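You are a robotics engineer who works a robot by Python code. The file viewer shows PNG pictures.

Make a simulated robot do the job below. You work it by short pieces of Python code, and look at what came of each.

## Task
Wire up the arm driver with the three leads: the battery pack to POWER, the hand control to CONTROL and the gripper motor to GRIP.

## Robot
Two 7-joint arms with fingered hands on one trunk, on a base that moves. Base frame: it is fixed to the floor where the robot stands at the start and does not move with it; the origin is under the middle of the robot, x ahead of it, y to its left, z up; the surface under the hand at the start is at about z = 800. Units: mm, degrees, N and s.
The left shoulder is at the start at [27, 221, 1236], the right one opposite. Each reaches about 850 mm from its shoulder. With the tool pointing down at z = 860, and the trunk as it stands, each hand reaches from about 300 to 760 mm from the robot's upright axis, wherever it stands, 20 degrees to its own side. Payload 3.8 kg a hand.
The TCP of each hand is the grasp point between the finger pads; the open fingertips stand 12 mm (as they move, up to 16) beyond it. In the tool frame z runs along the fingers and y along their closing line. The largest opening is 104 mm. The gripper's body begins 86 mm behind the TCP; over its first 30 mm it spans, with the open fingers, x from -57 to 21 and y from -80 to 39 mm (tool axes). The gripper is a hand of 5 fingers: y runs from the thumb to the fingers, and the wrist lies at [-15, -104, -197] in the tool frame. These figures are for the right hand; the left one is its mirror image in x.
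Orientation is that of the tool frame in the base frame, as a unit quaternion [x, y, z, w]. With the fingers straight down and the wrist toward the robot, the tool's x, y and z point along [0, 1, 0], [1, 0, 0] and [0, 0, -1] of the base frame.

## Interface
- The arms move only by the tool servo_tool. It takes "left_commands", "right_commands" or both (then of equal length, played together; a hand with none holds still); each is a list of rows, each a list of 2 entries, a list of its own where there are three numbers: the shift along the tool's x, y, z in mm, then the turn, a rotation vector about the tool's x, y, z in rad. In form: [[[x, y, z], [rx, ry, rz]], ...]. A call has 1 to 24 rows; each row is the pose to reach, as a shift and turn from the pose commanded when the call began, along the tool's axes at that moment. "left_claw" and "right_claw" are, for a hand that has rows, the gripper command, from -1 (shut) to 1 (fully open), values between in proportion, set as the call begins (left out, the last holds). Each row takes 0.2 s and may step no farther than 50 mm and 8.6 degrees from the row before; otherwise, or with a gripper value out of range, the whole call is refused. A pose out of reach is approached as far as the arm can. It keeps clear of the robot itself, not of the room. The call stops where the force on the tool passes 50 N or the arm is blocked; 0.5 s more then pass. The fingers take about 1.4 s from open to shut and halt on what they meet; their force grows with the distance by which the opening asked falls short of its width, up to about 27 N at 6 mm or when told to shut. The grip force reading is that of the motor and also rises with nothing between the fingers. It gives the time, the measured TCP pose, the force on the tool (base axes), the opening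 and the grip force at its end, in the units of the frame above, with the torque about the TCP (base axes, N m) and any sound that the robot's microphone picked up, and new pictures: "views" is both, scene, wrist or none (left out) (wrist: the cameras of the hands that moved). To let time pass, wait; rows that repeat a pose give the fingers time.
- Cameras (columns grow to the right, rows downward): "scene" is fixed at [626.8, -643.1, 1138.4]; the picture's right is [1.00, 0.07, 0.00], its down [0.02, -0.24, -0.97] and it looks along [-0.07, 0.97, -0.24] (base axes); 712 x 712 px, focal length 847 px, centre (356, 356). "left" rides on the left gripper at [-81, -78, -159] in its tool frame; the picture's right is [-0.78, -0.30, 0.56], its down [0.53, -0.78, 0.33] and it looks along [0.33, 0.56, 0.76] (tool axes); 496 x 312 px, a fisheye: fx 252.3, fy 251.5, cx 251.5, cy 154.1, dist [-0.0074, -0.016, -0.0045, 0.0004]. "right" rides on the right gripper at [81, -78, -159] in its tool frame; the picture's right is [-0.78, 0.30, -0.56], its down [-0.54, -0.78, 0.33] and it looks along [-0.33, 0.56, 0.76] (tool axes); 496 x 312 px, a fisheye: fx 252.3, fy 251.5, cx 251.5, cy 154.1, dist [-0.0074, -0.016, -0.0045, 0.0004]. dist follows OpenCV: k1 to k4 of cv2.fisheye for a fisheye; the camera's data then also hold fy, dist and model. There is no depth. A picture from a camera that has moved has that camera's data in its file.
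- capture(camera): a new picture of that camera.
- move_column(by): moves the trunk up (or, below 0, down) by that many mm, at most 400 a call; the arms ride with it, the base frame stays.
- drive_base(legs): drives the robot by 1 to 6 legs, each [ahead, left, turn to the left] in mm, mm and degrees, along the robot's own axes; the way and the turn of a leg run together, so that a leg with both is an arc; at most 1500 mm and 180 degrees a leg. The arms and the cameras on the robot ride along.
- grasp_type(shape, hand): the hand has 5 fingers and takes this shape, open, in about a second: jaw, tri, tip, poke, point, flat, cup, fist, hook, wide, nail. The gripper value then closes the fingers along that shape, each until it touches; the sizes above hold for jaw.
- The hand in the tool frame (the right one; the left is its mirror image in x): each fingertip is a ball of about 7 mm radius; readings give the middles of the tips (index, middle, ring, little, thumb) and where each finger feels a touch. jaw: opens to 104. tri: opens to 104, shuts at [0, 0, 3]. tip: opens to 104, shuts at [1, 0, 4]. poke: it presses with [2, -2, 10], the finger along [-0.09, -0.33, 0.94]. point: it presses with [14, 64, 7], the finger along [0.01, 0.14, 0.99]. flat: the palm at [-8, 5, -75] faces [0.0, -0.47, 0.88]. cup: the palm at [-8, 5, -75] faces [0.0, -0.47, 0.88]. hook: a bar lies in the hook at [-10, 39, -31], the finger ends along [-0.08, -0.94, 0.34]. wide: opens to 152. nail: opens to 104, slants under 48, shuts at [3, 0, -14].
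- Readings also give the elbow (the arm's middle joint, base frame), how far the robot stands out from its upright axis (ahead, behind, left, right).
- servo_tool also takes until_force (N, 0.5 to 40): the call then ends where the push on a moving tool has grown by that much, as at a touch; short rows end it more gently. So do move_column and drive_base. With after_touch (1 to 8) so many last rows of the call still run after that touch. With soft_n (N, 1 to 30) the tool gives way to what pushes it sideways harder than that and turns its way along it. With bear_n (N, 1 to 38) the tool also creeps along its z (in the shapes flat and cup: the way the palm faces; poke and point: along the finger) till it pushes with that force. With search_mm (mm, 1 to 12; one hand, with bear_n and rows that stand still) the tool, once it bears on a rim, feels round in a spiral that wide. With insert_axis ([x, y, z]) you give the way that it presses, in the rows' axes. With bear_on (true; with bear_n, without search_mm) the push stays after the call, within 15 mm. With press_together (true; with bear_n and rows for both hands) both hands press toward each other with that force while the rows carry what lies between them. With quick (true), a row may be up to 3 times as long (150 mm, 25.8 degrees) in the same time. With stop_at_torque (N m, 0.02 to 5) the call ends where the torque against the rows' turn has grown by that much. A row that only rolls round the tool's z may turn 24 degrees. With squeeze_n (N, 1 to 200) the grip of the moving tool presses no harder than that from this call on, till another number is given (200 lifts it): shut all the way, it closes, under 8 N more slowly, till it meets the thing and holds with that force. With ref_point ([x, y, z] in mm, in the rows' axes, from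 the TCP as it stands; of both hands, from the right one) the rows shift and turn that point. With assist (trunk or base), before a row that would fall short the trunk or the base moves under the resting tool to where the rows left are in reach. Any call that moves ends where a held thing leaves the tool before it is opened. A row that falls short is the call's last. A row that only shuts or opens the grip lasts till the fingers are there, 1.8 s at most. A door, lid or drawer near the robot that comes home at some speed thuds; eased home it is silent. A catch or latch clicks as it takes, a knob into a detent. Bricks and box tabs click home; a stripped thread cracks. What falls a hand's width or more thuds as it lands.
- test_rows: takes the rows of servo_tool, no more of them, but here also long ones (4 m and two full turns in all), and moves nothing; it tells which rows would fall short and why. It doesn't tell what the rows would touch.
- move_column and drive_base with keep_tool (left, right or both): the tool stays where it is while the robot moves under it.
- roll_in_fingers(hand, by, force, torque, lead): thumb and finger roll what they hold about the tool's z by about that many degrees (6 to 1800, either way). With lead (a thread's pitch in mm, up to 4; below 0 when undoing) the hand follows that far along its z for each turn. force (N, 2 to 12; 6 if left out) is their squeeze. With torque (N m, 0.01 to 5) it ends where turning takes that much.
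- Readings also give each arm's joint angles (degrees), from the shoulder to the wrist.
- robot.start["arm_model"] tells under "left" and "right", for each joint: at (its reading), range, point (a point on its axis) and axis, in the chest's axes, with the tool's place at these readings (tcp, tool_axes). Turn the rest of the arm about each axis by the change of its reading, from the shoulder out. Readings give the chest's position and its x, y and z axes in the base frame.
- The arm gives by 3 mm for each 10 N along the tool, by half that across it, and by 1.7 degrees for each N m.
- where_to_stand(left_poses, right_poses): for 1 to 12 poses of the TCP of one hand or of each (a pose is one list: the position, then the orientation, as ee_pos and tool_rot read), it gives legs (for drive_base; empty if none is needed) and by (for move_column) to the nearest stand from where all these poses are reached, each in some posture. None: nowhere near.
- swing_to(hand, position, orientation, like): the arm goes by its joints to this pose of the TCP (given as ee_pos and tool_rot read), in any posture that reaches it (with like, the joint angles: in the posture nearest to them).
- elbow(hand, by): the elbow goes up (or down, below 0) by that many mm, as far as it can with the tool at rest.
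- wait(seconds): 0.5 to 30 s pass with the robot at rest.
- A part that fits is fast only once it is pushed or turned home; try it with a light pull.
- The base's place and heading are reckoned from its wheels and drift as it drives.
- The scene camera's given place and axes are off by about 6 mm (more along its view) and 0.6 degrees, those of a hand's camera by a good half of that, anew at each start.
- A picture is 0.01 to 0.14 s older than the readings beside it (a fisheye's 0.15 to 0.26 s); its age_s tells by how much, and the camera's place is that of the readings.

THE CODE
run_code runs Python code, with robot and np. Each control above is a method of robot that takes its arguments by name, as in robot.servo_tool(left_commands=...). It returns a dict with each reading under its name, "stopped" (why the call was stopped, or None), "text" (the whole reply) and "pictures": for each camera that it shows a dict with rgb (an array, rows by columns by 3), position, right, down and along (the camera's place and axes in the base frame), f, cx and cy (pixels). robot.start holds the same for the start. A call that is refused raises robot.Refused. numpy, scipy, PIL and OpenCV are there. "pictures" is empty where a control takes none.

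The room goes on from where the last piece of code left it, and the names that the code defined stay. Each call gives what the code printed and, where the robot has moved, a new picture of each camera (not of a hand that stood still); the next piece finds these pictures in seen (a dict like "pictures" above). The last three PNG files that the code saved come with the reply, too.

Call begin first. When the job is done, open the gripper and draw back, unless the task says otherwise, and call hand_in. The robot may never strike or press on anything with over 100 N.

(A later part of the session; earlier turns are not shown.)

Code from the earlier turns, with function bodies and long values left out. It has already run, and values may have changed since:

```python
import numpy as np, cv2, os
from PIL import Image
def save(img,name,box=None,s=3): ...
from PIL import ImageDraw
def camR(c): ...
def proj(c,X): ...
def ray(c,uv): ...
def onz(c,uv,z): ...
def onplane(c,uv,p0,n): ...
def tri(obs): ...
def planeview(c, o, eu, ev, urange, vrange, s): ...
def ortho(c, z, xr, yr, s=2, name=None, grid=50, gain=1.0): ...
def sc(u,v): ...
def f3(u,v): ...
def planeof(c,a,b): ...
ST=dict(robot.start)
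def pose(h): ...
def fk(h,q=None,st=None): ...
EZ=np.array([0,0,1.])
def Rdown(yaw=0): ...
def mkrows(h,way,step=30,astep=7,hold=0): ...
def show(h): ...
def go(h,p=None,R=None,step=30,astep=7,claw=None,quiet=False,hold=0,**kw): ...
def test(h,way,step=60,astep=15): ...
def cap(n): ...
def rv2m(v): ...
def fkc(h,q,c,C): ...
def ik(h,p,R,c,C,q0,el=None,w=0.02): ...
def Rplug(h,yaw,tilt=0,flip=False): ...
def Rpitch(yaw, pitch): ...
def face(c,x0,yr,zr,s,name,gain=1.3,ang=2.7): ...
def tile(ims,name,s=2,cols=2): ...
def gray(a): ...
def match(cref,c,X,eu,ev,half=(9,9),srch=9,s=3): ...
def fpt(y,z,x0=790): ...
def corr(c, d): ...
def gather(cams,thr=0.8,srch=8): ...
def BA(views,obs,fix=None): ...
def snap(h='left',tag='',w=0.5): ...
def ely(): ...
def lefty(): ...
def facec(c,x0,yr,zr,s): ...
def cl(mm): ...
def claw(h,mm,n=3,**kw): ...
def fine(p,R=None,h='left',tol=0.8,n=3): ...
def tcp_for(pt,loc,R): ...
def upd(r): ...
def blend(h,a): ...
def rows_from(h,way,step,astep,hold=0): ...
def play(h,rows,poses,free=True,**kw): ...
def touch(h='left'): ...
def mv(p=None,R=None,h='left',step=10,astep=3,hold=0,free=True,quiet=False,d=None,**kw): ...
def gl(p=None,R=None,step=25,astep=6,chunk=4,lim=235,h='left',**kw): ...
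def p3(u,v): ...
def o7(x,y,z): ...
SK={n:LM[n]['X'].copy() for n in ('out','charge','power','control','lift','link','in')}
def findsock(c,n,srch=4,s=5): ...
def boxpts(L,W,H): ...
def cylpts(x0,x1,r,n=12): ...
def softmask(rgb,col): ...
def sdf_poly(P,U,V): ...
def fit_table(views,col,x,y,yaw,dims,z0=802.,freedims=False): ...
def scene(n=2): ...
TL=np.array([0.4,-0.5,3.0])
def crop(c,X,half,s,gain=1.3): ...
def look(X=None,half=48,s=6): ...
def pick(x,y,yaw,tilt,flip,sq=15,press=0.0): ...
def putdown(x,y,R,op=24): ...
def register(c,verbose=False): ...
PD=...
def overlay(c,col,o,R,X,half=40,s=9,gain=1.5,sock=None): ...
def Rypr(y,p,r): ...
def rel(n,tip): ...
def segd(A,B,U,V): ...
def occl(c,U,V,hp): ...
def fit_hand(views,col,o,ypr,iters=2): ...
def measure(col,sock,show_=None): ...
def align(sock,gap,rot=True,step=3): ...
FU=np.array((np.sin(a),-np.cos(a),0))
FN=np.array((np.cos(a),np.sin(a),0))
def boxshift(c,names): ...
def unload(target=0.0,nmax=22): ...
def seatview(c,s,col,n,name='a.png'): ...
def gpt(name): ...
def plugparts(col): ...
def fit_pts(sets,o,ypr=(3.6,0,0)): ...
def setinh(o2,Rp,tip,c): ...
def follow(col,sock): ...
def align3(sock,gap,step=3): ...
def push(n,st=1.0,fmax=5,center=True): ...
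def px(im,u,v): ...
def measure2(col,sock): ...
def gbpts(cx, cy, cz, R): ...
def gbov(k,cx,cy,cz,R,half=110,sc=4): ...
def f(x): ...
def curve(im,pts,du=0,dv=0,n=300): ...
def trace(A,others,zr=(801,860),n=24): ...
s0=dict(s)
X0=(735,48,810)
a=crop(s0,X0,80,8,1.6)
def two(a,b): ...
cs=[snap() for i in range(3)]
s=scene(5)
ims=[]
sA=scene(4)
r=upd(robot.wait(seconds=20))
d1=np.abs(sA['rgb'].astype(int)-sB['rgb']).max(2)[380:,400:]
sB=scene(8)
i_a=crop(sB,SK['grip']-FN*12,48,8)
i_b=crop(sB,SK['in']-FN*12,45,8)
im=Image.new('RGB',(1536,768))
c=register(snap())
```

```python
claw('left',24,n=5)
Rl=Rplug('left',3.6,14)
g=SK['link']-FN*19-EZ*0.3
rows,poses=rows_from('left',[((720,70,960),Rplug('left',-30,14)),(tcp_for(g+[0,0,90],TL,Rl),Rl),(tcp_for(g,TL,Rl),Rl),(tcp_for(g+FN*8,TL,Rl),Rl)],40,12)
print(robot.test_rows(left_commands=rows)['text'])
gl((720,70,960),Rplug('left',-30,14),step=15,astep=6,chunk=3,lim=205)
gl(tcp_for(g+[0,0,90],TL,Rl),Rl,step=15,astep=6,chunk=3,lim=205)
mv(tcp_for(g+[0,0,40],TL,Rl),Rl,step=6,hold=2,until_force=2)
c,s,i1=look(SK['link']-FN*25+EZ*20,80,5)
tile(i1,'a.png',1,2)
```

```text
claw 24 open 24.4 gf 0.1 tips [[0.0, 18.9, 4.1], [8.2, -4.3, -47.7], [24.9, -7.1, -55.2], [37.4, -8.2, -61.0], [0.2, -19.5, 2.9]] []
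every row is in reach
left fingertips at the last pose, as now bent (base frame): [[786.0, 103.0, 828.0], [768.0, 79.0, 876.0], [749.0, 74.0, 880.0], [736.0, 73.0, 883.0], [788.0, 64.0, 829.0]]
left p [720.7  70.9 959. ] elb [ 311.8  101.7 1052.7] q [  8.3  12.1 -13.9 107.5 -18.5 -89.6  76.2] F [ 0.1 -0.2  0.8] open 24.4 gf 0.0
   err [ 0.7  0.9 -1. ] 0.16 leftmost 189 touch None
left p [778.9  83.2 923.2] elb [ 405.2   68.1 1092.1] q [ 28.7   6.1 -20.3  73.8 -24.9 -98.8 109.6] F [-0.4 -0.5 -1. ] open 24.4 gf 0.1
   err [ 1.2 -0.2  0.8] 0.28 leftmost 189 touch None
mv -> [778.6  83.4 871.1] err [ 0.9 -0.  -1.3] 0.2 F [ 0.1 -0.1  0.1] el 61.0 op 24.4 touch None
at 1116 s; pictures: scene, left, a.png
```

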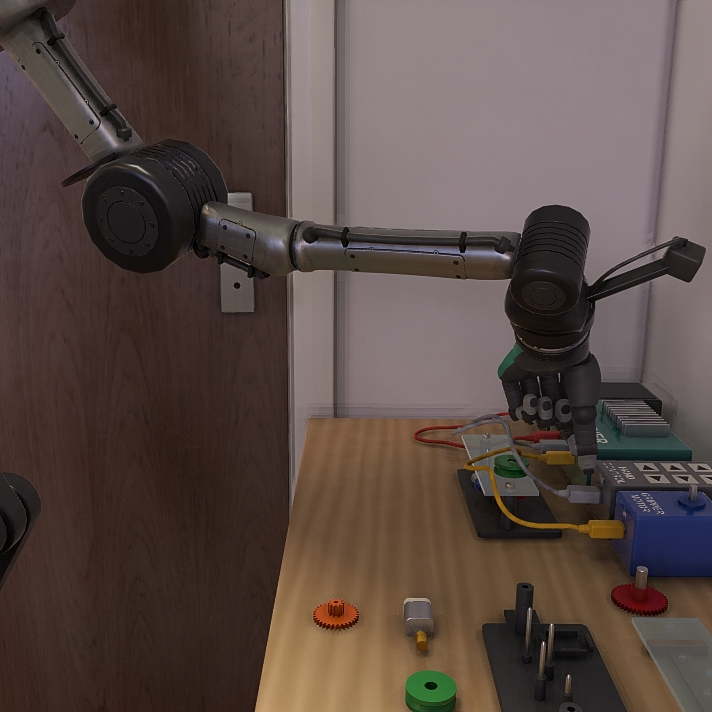

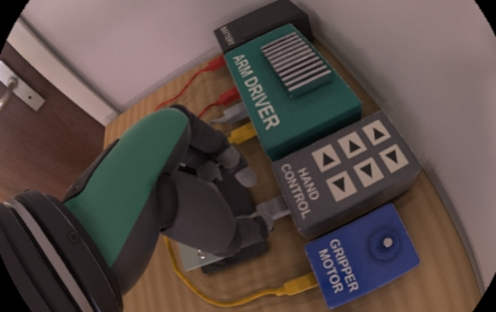

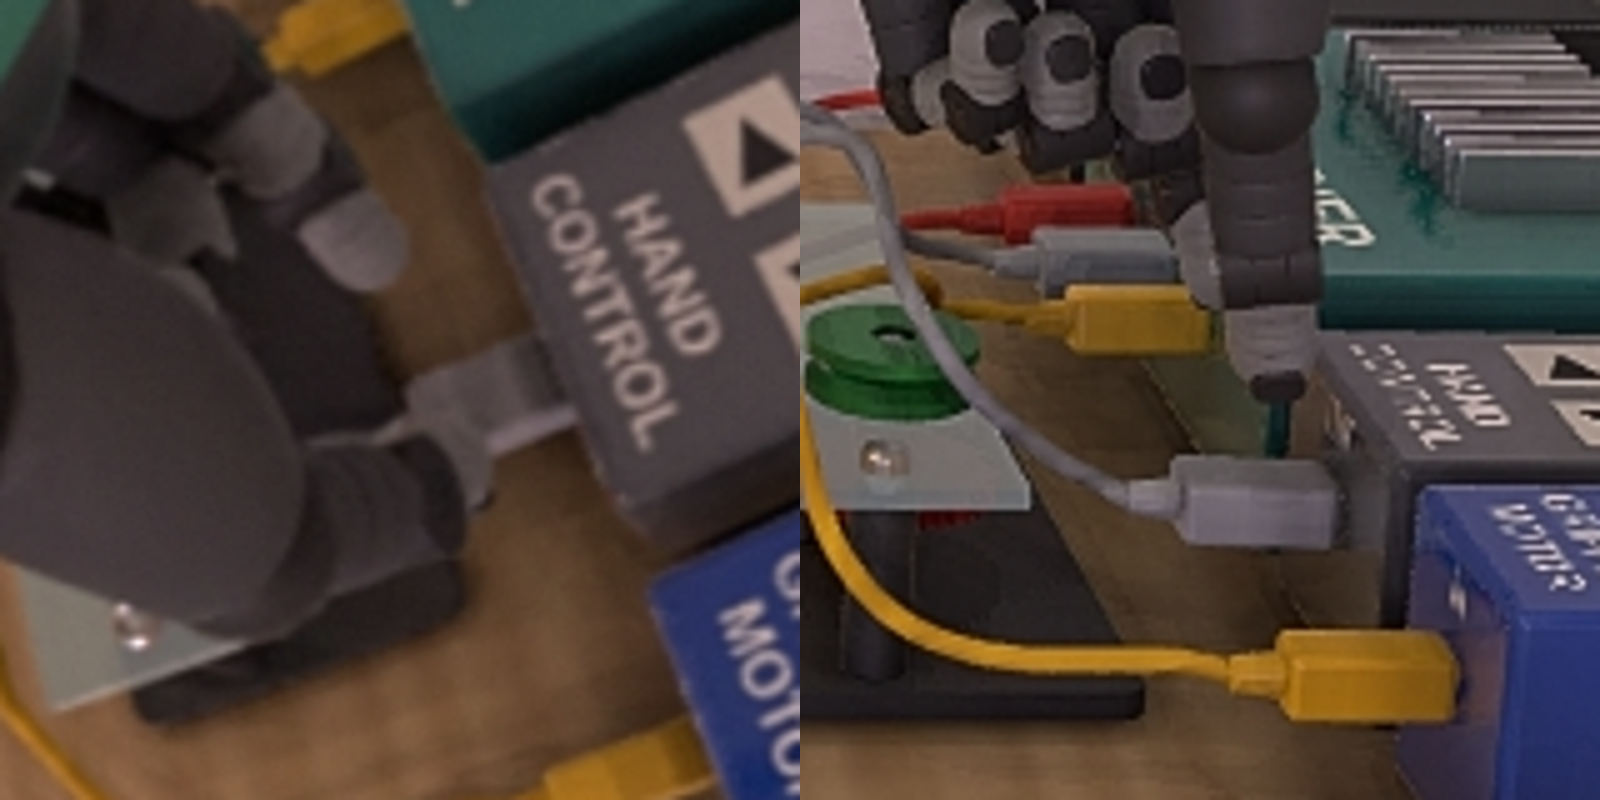

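```python
r=mv(tcp_for(g-FN*0.7,TL,Rl),Rl,step=3,hold=2,until_force=2)
c,s,i1=look(SK['link']-FN*10,48,8)
if not r['stopped']:
    claw('left',None,n=4,squeeze_n=27)
    push(11,1.0,12)
c,s,i2=look(SK['link']-FN*10,48,8)
tile(i1+i2,'a.png',1,2)
```

```text
mv -> [777.3  83.8 832.4] err [ 0.3  0.4 -0. ] 0.2 F [0.3 0.4 0.4] el 53.7 op 24.4 touch None
claw None open 9.0 gf 26.7 tips [[-1.4, 13.3, 3.4], [8.0, -2.9, -53.8], [25.2, -6.3, -62.6], [35.8, -7.6, -67.4], [0.1, -11.4, 3.3]] [('left_touch', [[-1.3, 8.5, 4.4], None, None, None, [-0.3, -6.8, 2.9]])]
 +1.0 pos [777.4  84.  832.2] F(along,left,up) [ 1.  -1.8  0.5] gf 26.8 [[-0.9, 9.6, 4.6], None, None, None, [-0.3, -6.8, 2.8]]
 +2.0 pos [778.7  82.8 832.4] F(along,left,up) [-1.5 -0.8  0.8] gf 27.1 [[-0.2, 9.7, 3.8], None, None, None, [0.7, -6.4, 2.7]]
 +3.0 pos [779.2  82.9 832.3] F(along,left,up) [-4.3 -0.1  1.1] gf 27.0 [[0.1, 9.2, 3.1], None, None, None, [1.2, -7.0, 2.5]]
 +4.0 pos [779.5  83.3 834. ] F(along,left,up) [-4.2  0.1  0.3] gf 27.2 [[0.2, 9.6, 3.8], None, None, None, [1.3, -6.8, 2.6]]
 +5.0 pos [779.9  83.8 833.6] F(along,left,up) [-6.2 -1.8  0.9] gf 27.2 [[0.0, 8.9, 4.0], None, None, None, [1.2, -6.5, 2.7]]
 +6.0 pos [780.4  83.3 831.5] F(along,left,up) [-8.  -0.5  0.2] gf 26.8 [[-0.3, 9.0, 3.5], None, None, None, [3.0, -7.5, 2.8]]
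 +7.0 pos [780.9  83.4 831.3] F(along,left,up) [-10.9  -0.5   1.7] gf 27.1 [[-0.1, 9.3, 3.8], None, None, None, [2.5, -5.9, 3.1]]
 +8.0 pos [779.8  84.  832.7] F(along,left,up) [-11.4  -0.5   0.6] gf 27.5 [[-0.4, 9.1, 3.8], None, None, None, [2.3, -7.0, 3.2]]
 +9.0 pos [780.   84.  832.7] F(along,left,up) [-13.   -0.7   0.7] gf 27.0 [[0.1, 8.6, 4.4], None, None, None, [1.4, -5.5, 2.9]]
at 1132 s; pictures: scene, left, a.png
```

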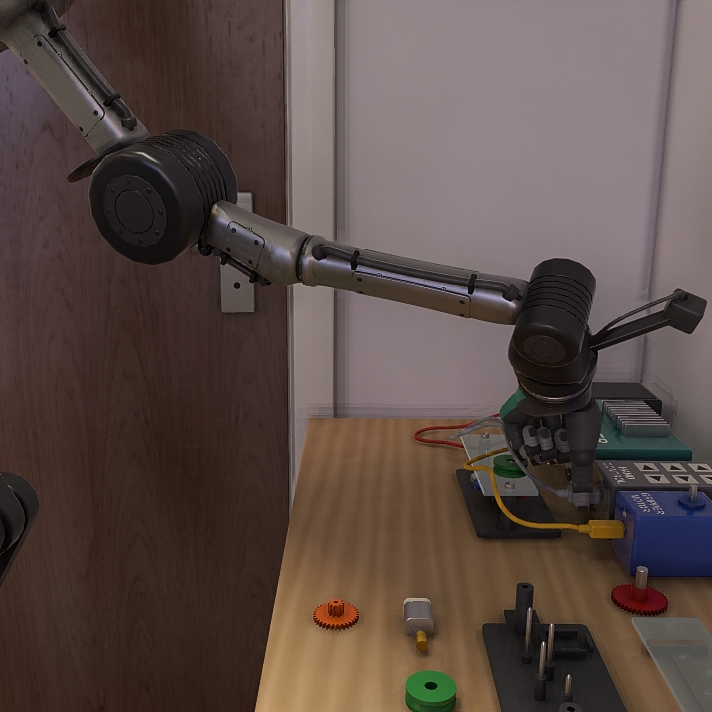

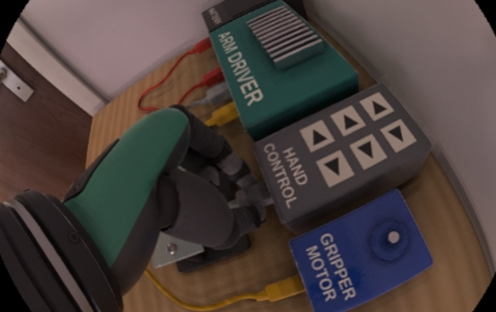

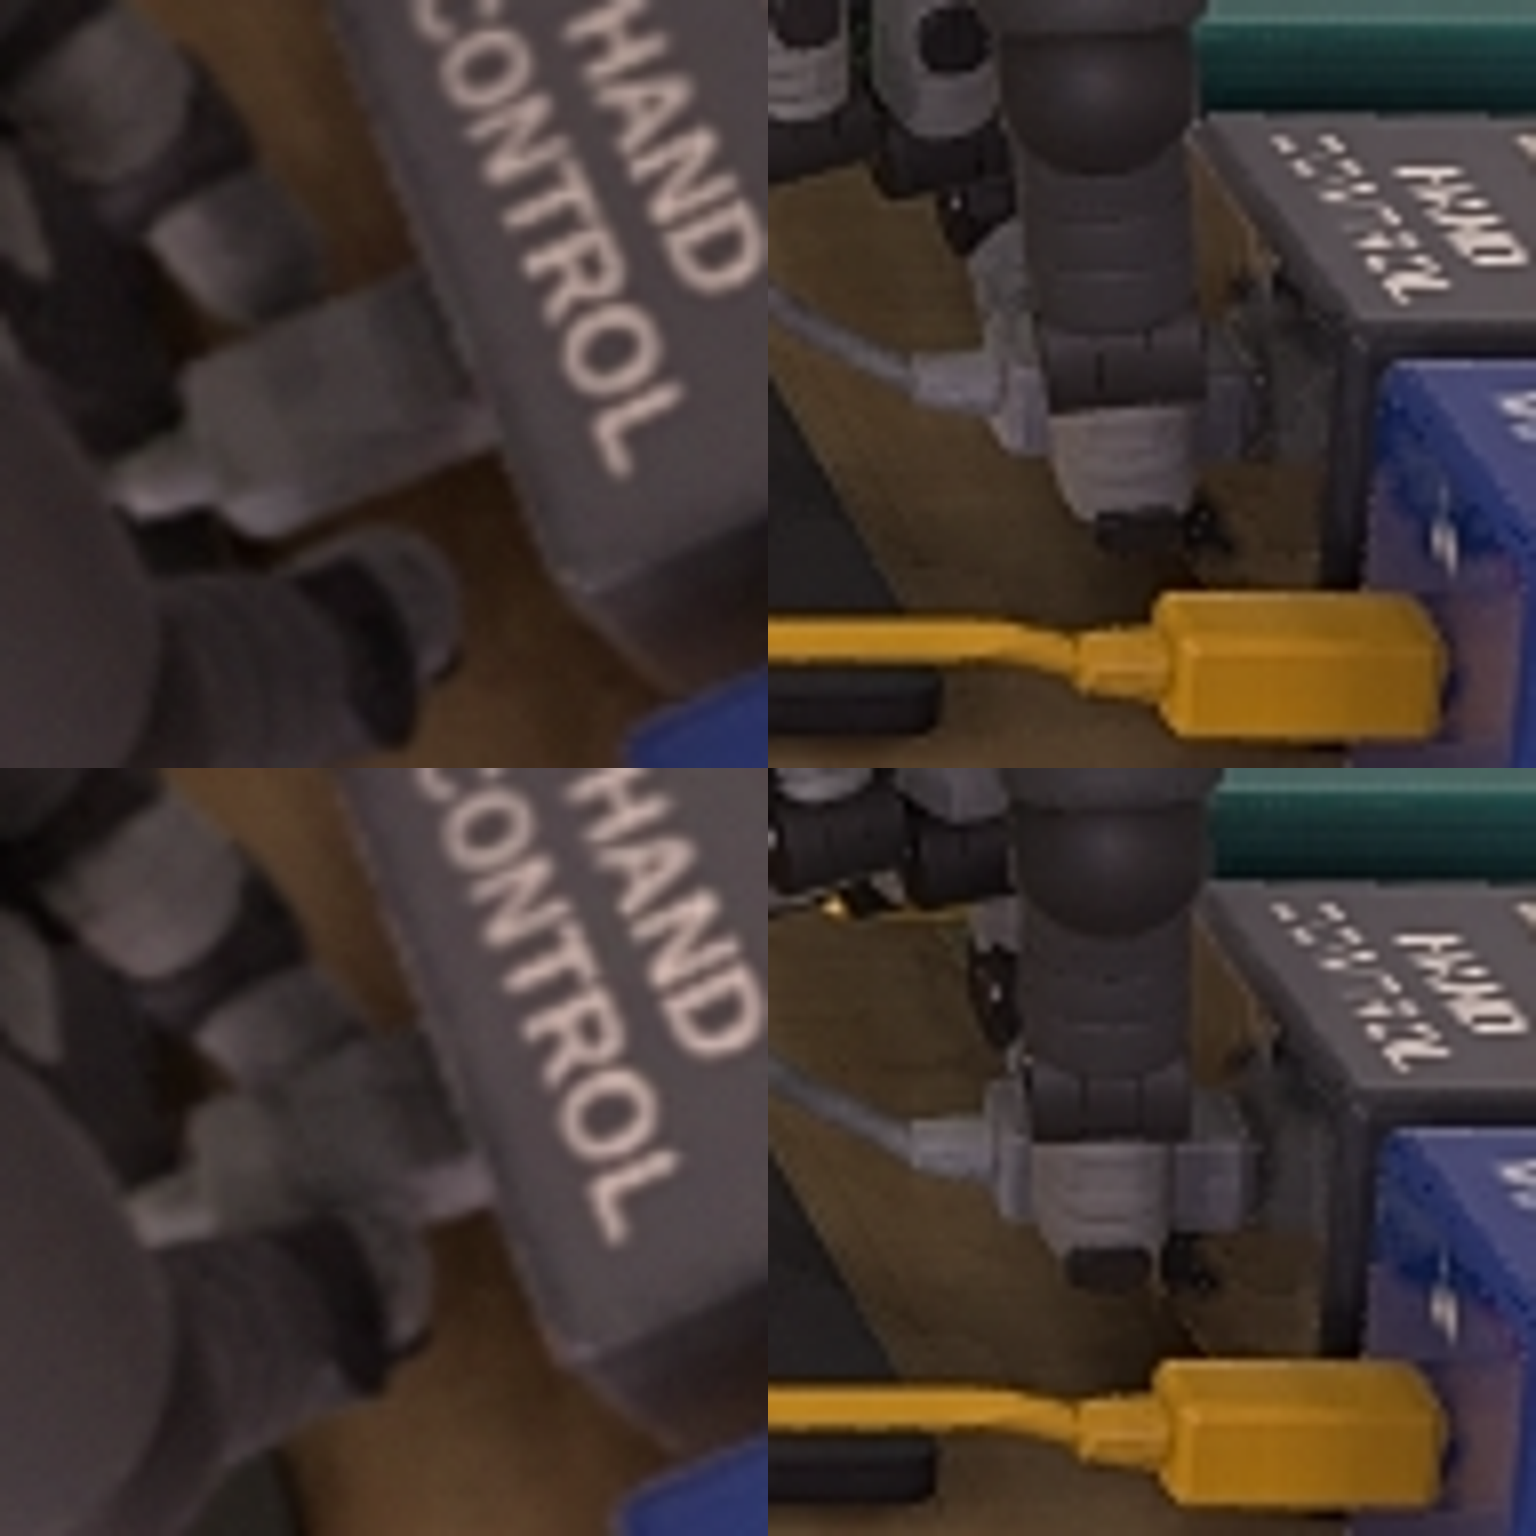

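```python
def relief(s):
    u,v=proj(s,SK['link']-FN*10); u=int(round(u)); v=int(round(v))
    g_=s['rgb'].astype(float); b=(g_[...,2]-0.55*g_[...,0])
    # rear edge of the plug body (upper left) and relief centre line
    sub=b[v-10:v+8,u-34:u-14]
    col=sub[:,5:8].mean(1); w=np.clip(col-0.4*col.max(),0,None); vc=(w*np.arange(len(w))).sum()/w.sum()
    return vc
log=[]
def st(d,tag):
    r=mv(d=d,step=0.5,hold=3,free=False,quiet=True); F=np.array(r['left_mean force']); s=scene(2)
    print(tag,pose('left')[0],'F',np.array([F@FN,-F@FU,F[2]]),'T',ST.get('left_wrist_torque'),touch())
    im=crop(s,SK['link']-FN*14,32,10,1.7).crop((0,200,640,440)); ImageDraw.Draw(im).text((4,4),tag,fill='yellow'); log.append(im)
st(np.zeros(3),'start'); st(-EZ*1.0,'down1'); st(-EZ*0.7+FN*1,'down+push'); st(FN*1,'push')
tile(log,'a.png',1,1)
```

```text
start [780.   84.  832.7] F [-12.9  -0.8   0.5] T None [[-0.5, 8.4, 4.3], None, None, None, [2.1, -5.5, 2.7]]
down1 [780.3  84.  832.5] F [-13.3  -1.2   2.5] T None [[-0.3, 8.9, 3.7], None, None, None, [2.6, -5.5, 2.6]]
down+push [782.8  83.8 831.2] F [-14.7   0.4   4. ] T None [[0.6, 10.0, 4.3], None, None, None, [3.0, -5.9, 3.0]]
push [781.8  83.1 830.1] F [-15.6  -1.    4.2] T None [[0.2, 9.4, 3.6], None, None, None, [4.1, -5.8, 1.8]]
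at 1137 s; pictures: scene, a.png
```

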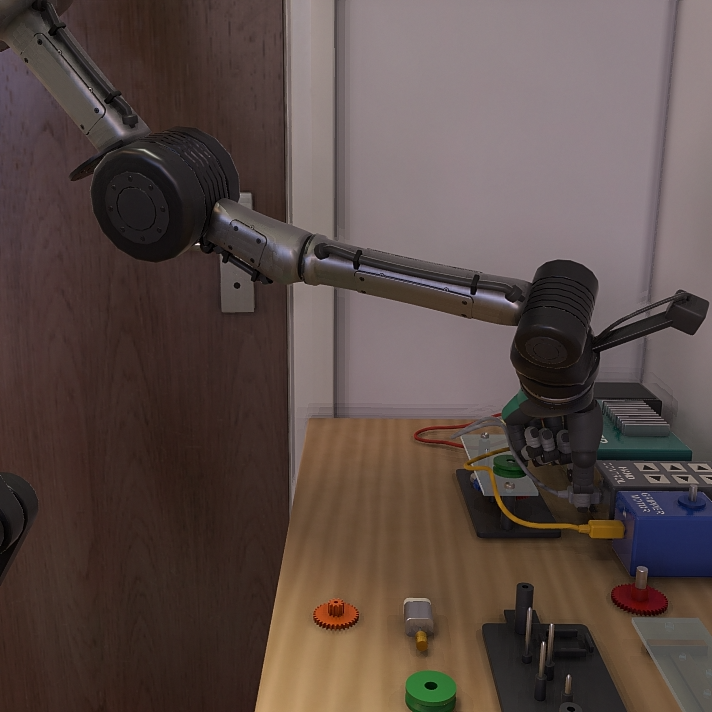

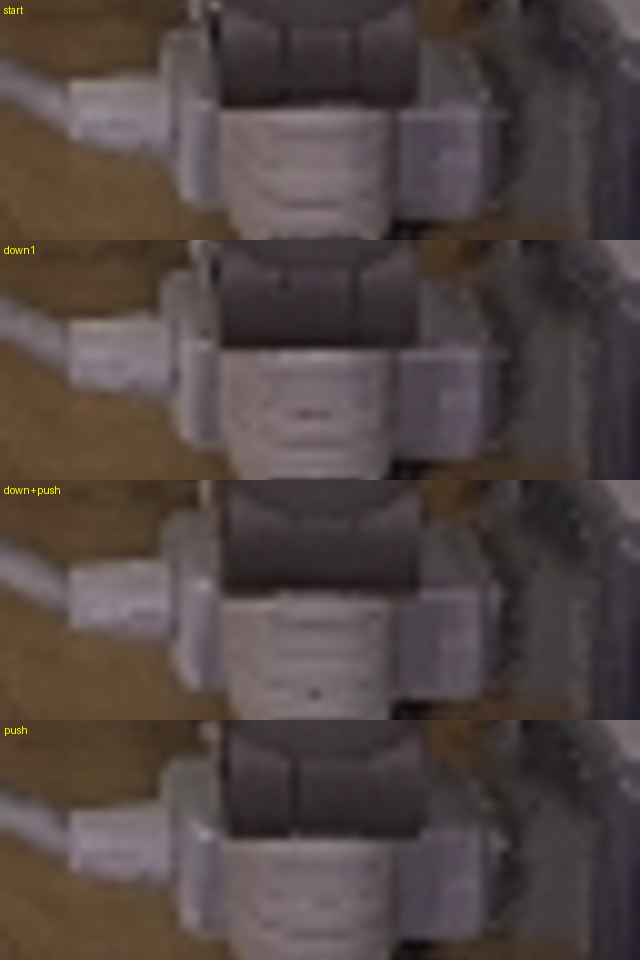

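```python
log=[]
st(EZ*1.0+FU*0.7,'up, right .7'); st(FU*0.7,'right 1.4'); st(FU*0.6+FN*0.5,'right 2')
c,s,i2=look(SK['link']-FN*10,48,8)
tile(log,'a.png',1,1); tile(i2,'b.png',1,2)
```

```text
up, right .7 [781.8  82.9 830.4] F [-13.8   0.4   2. ] T None [[0.1, 9.5, 3.9], None, None, None, [4.0, -5.3, 1.3]]
right 1.4 [781.8  82.9 830.5] F [-13.5   0.3   1.6] T None [[-0.7, 9.8, 3.7], None, None, None, [4.0, -5.7, 1.6]]
right 2 [781.8  82.7 830.6] F [-13.5   1.3   1.8] T None [[-0.1, 10.1, 4.2], None, None, None, [4.4, -6.4, 1.9]]
at 1141 s; pictures: scene, a.png, b.png
```

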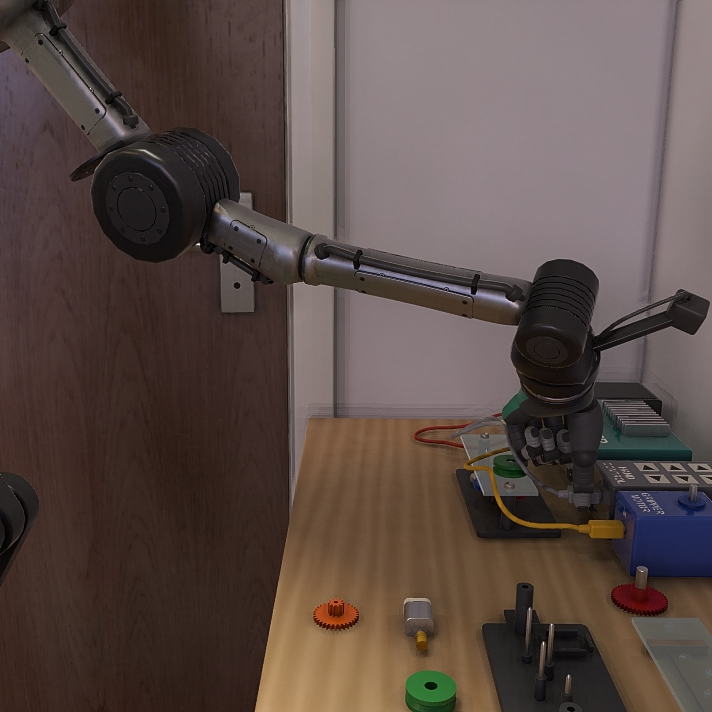

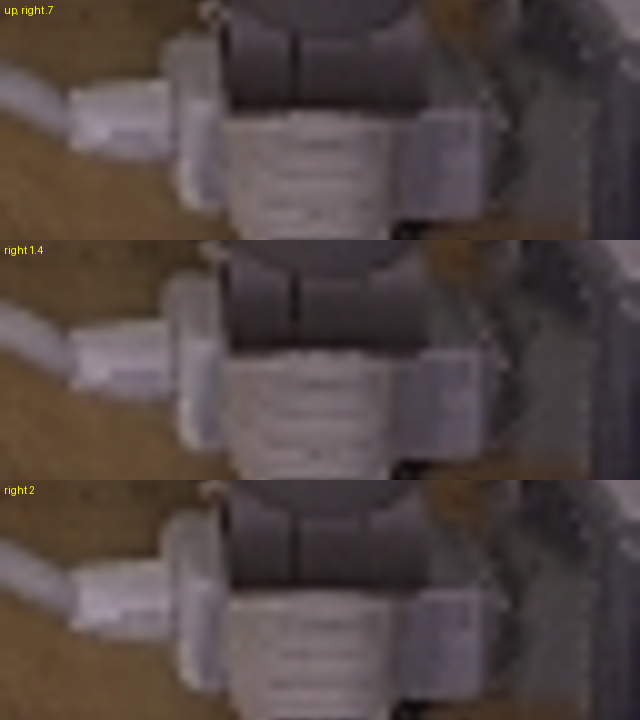

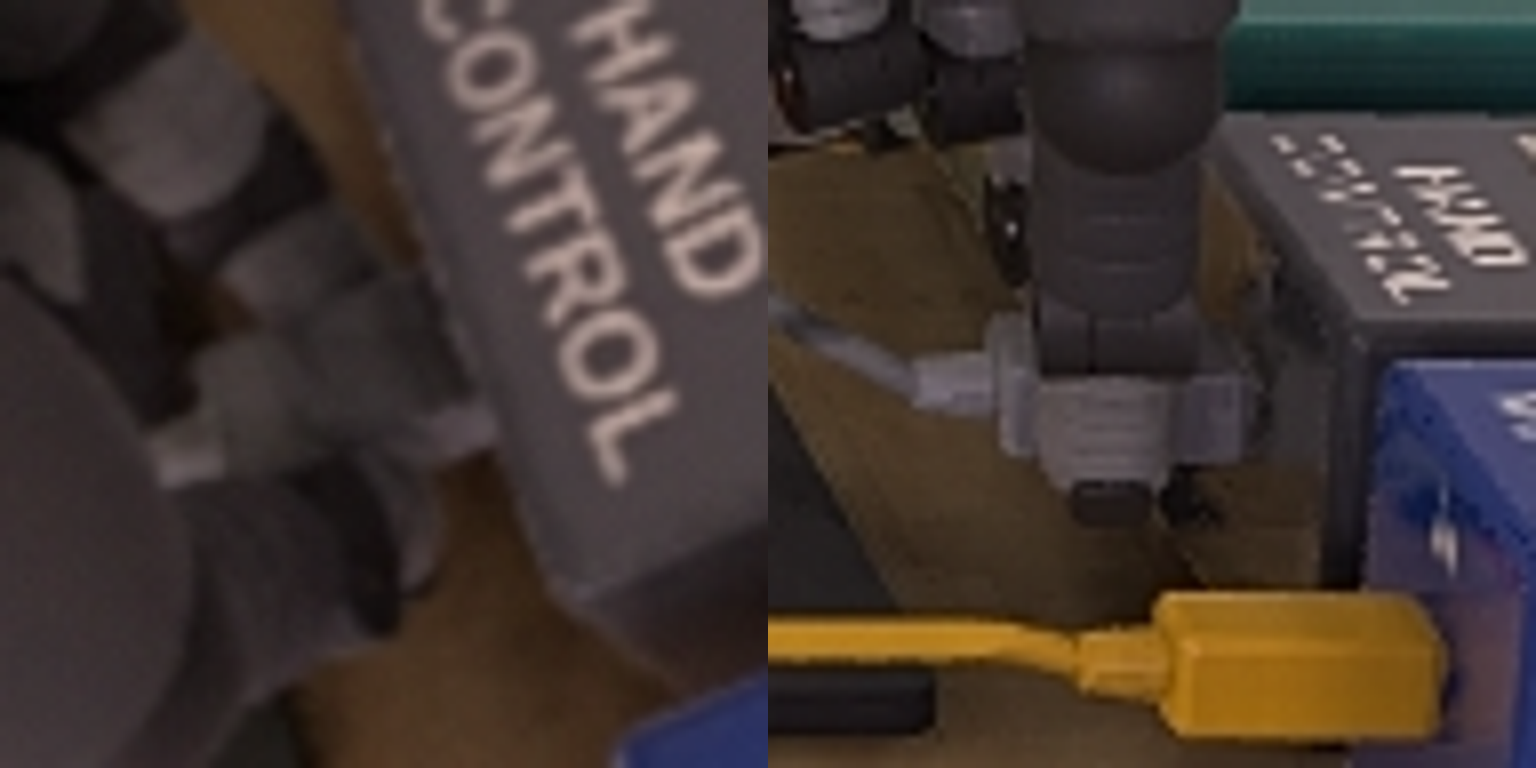

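```python
mv(d=-FN*5-FU*0.7,step=1,hold=2,free=False); unload(-1.5)
claw('left',15); claw('left',24); blend('left',0.7)
mv(d=-FN*1+EZ*45,step=3,hold=1,until_force=3)
mv(d=-FN*15-FU*45+EZ*35,step=8,hold=2,until_force=3)
cs=[snap() for i in range(4)]; c=dict(cs[0]); c['rgb']=np.mean([k['rgb'] for k in cs],0).astype(np.uint8); c=register(c,True); s=scene(6)
tile([overlay(k,'g',SK['link']-FN*13.2,Rypr(3.6,0,0),SK['link']-FN*10) for k in (c,s)]+[crop(k,SK['link']-FN*10,45,8) for k in (c,s)],'a.png',1,2)
```

```text
mv -> [781.6  82.  832.2] err [-2.1 -0.1  0.5] 0.5 F [-7.8  0.8  0.3] el 51.5 op 8.5 touch [[-0.6, 9.8, 3.9], None, None, None, [3.1, -5.9, 3.2]]
 -1 [781.1  81.9 832.6] [-3.6  0.9  0.2]
 -2 [781.1  81.9 832.5] [-3.1  1.2  0.6]
 -3 [780.8  81.9 832.4] [-0.9  0.4  0.6]
claw 15 open 15.9 gf 0.0 tips [[0.2, 14.3, 3.7], [8.5, -3.7, -47.1], [24.2, -7.0, -54.7], [35.4, -8.4, -61.3], [-0.7, -15.7, 2.9]] [('left_touch', [[-1.0, 9.2, 3.9], None, None, None, None])]
claw 24 open 25.8 gf 0.1 tips [[-0.4, 19.5, 4.5], [8.5, -3.7, -47.1], [24.2, -7.0, -54.7], [35.4, -8.4, -61.3], [0.2, -19.2, 1.6]] []
mv -> [781.5  82.  876.6] err [ 1.5  0.3 -0.5] 0.1 F [-0.5 -0.2  0.4] el 61.9 op 25.8 touch None
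mv -> [763.5 126.4 912.6] err [1.  0.7 0.6] 0.1 F [0.  0.2 0. ] el 94.0 op 25.8 touch None
reg ['b1', 'b2', 'b3', 'b4', 'b5', 'b6', 'hand', 'arm', 'dri', 'ver', 'batt'] [-0.1  0.   0.4] res 0.15
at 1157 s; pictures: scene, left, a.png
```

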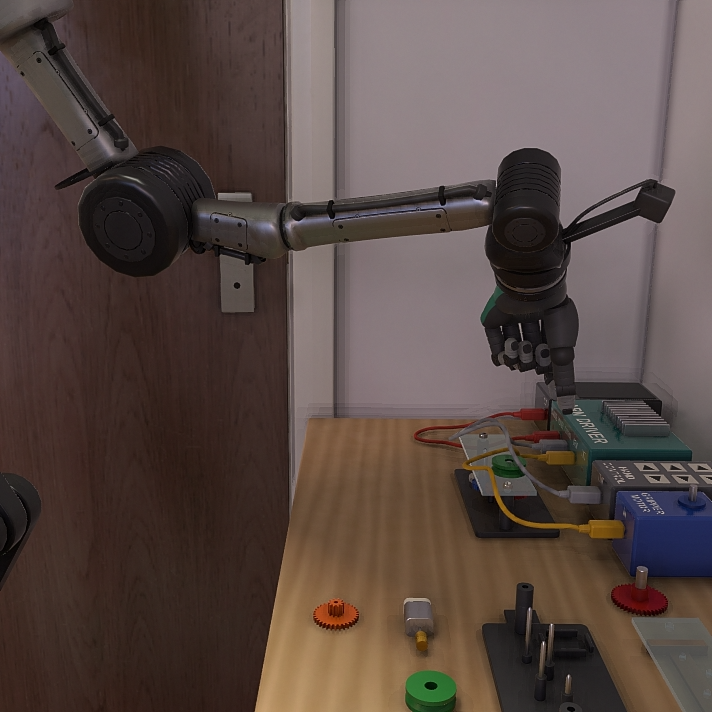

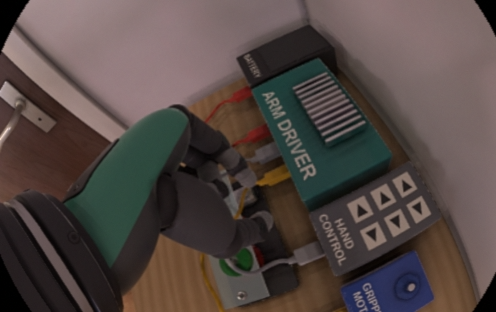

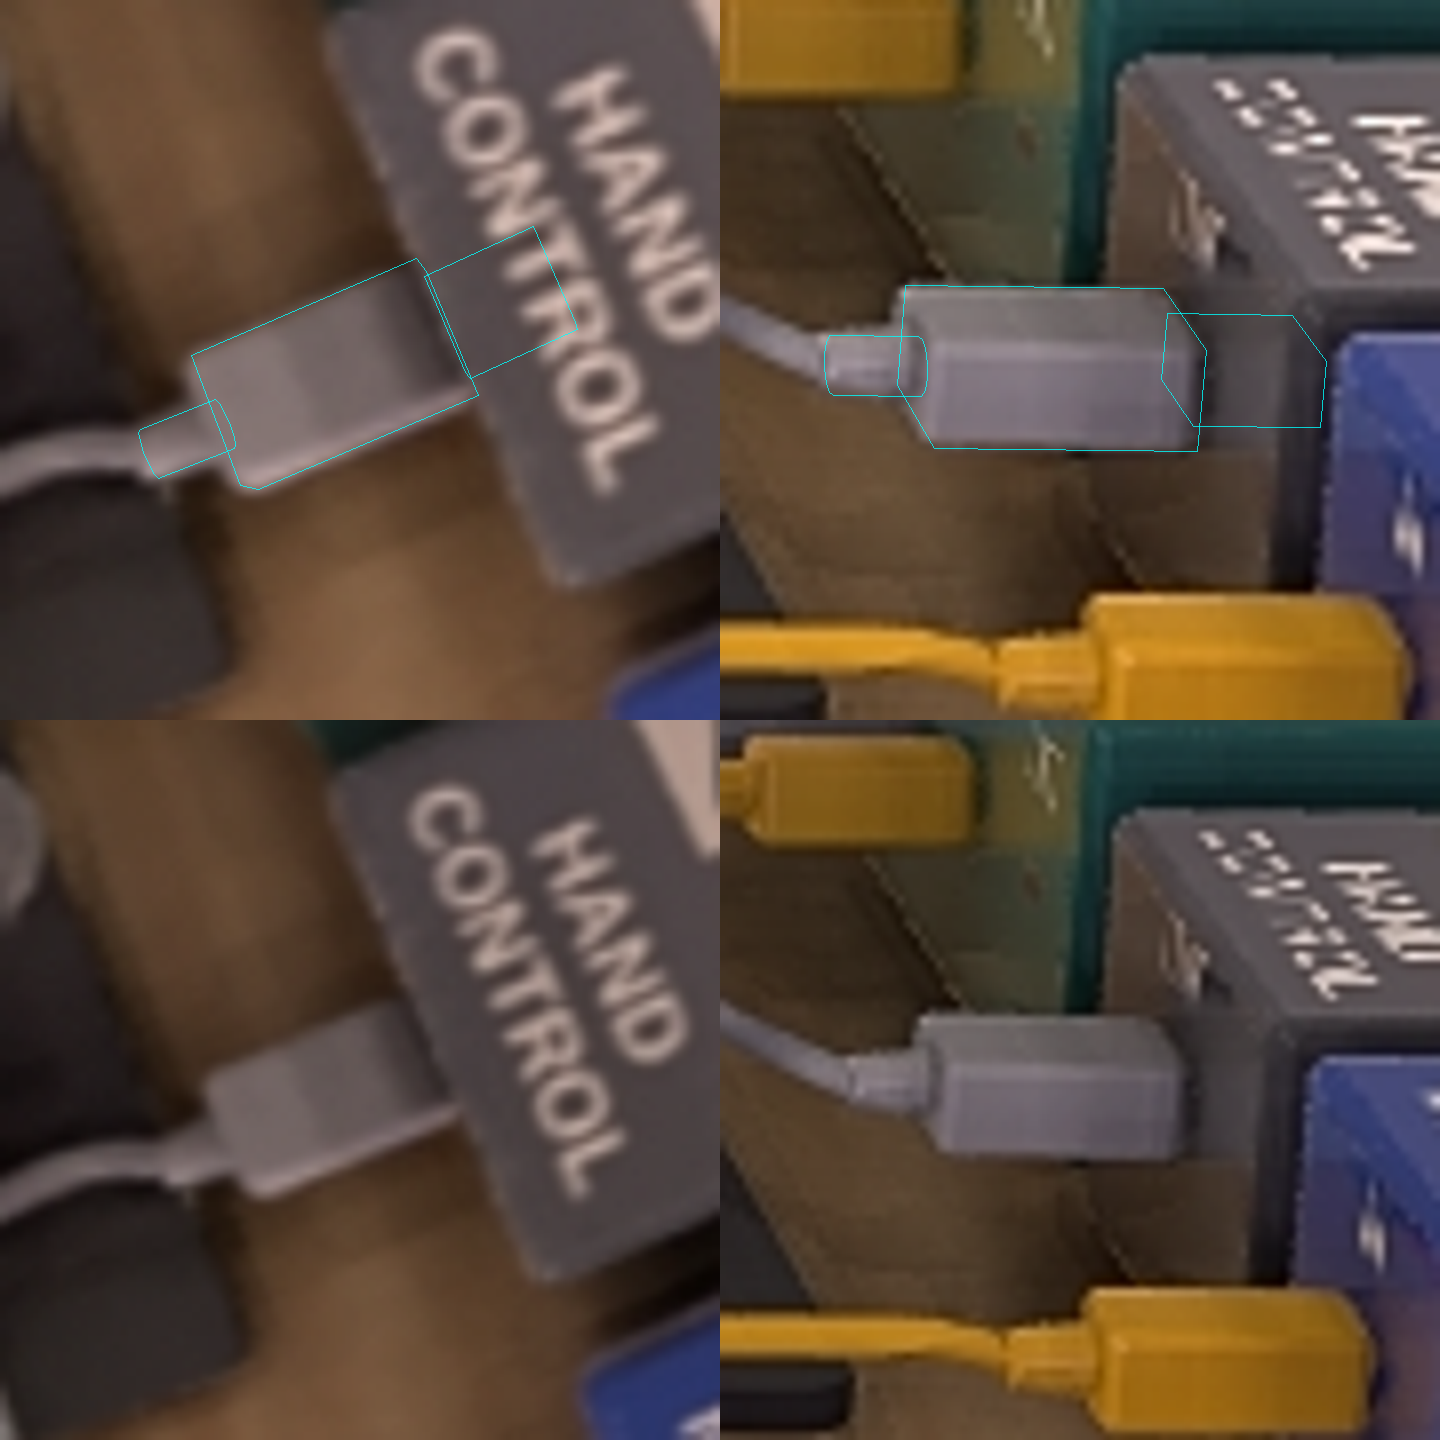

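```python
s=scene(8)
im=Image.new('RGB',(1536,768)); im.paste(crop(s,SK['link']-FN*10,48,8),(768,0)); im.paste(crop(sB,SK['link']-FN*10,48,8),(0,0)); im.save('b.png')
b=crop(s,X0,80,8,1.6); two(a,b).save('a.png')
u,v=proj(s,SK['link']); u=int(round(u)); v=int(round(v))
for nm,k in (('before re-push',sB),('now',s)):
    print(nm); print(k['rgb'][v-7:v+9:2,u-38:u-24,2]); print(k['rgb'][v+1:v+9:2,u-3:u+8,2])
```

```text
before re-push
[[ 29  29  29  26  25  24  82  83  90  88  90  89  89  88]
 [ 95 104 101  96  92  92  93  83  72  84  92  88  88  87]
 [ 97  96  98  93  94  87  86  80  59  80 105 101  96  97]
 [ 92  90  92  92  93  87  85  75  57  80  95  90  90  89]
 [ 66  68  72  70  72  70  71  61  70  84  95  87  89  88]
 [ 42  41  41  44  44  45  58  75  76  84  93  85  86  86]
 [ 38  38  38  39  39  41  40  50  78  86  90  84  85  85]
 [ 38  39  39  38  39  40  41  43  40  60  68  70  75  74]]
[[78 74 72 61 42 28 29 39 47 50 52]
 [76 71 72 53 39 30 28 39 46 50 52]
 [71 67 69 48 26 27 36 38 46 49 52]
 [68 67 64 40 34 26 27 33 39 45 47]]
now
[[ 26  25  25  23  21  19  63  78  77  79  81  81  80  80]
 [ 38  57  48  57  55  66  76  80  60  68  85  81  79  80]
 [ 95  95  97  93  91  91  85  90  64  61  87  99  95  96]
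 [101 102 103  99  99  91  85  87  66  68  88  92  86  85]
 [ 76  81  87  85  84  79  77  79  58  67  89  92  84  86]
 [ 38  39  41  43  50  43  44  53  65  80  89  87  82  84]
 [ 34  35  36  36  36  37  38  35  64  80  89  84  81  82]
 [ 35  37  36  37  37  39  39  38  35  63  79  75  77  77]]
[[75 71 68 69 46 28 25 37 47 51 51]
 [74 69 68 66 44 28 26 39 45 49 51]
 [69 65 64 56 41 29 32 42 45 48 50]
 [71 65 66 52 42 29 29 39 42 45 46]]
at 1157 s; pictures: b.png, a.png
```

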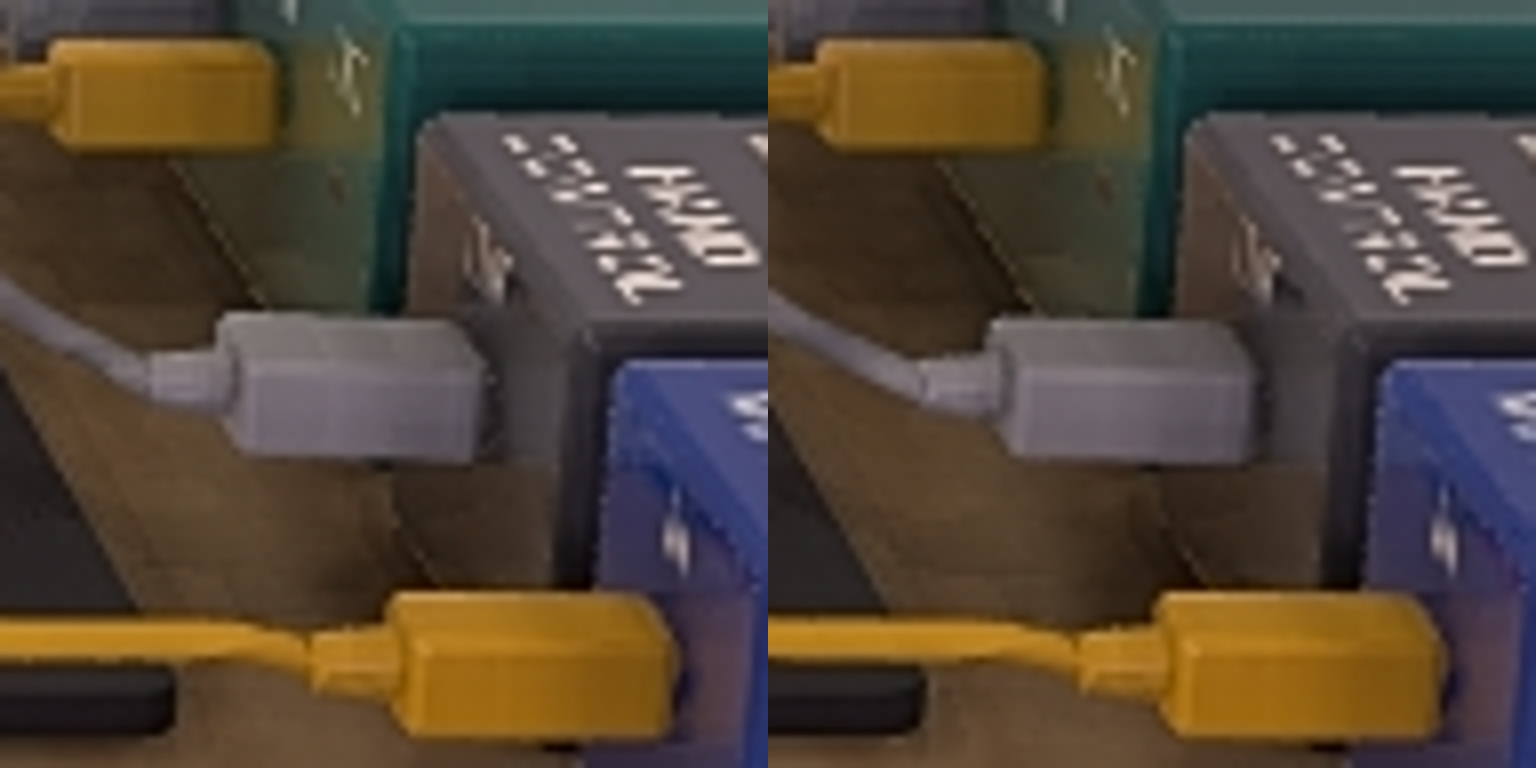

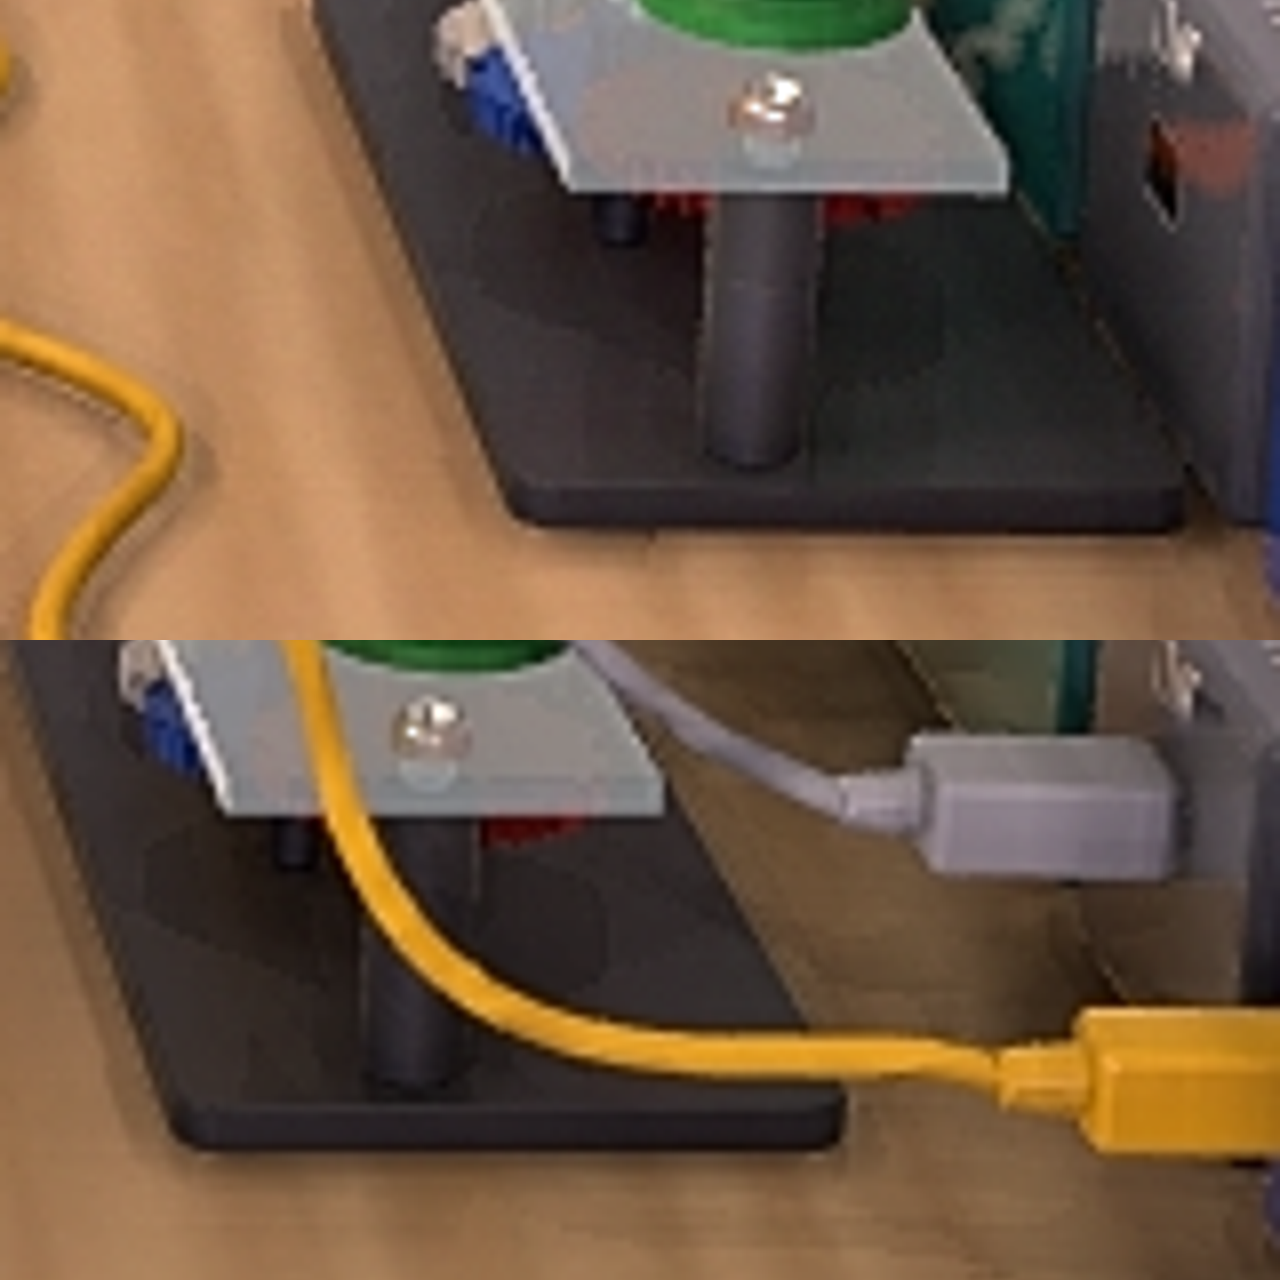

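```python
Rl2=Rplug('left',11,14); g=SK['link']-FN*19-EZ*0.3
gl(tcp_for(g+[0,0,75],TL,Rl2),Rl2,step=10,astep=4,chunk=3,lim=205)
mv(tcp_for(g+[0,0,30],TL,Rl2),Rl2,step=6,hold=1,until_force=2)
r=mv(tcp_for(g+FU*0.8,TL,Rl2),Rl2,step=3,hold=2,until_force=2)
log=[]
if not r['stopped']:
    claw('left',None,n=4,squeeze_n=27)
    st(np.zeros(3),'gripped')
    push(13,1.0,16.5)
    st(np.zeros(3),'pushed')
    F=np.array(ST['left_mean force'])
    st(EZ*np.clip(F[2]*0.5,-1,1)+FN*0.7,'levelled')
tile(log,'a.png',1,1)
```

```text
left p [777.5  83.6 907.4] elb [ 415.8   54.3 1095.6] q [ 31.1   3.2 -19.   66.6 -27.1 -99.6 116.6] F [-0.4 -0.4  0.3] open 25.8 gf 0.0
   err [-0.1  0.3 -0. ] 0.2 leftmost 189 touch None
mv -> [777.6  82.7 862.2] err [-0.  -0.6 -0.2] 0.2 F [-0.1 -0.3  0. ] el 49.1 op 25.8 touch None
STOPPED: stopped in row 12 (left hand): the force on the tool changed by as much as was asked; the commanded pose now lies on the row's line, as far along as the tool got
mv -> [778.4  83.2 836.1] err [0.7 0.6 3.7] 0.1 F [-0.1  0.1  2.9] el 41.2 op 26.0 touch None
Traceback (most recent call last):
  File "code140", line 14, in <module>
    tile(log,'a.png',1,1)
    ~~~~^^^^^^^^^^^^^^^^^
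  File "code12", line 10, in tile
    w=max(i.width for i in ims); h=max(i.height for i in ims)
ValueError: max() iterable argument is empty
at 1164 s; pictures: scene, left
```

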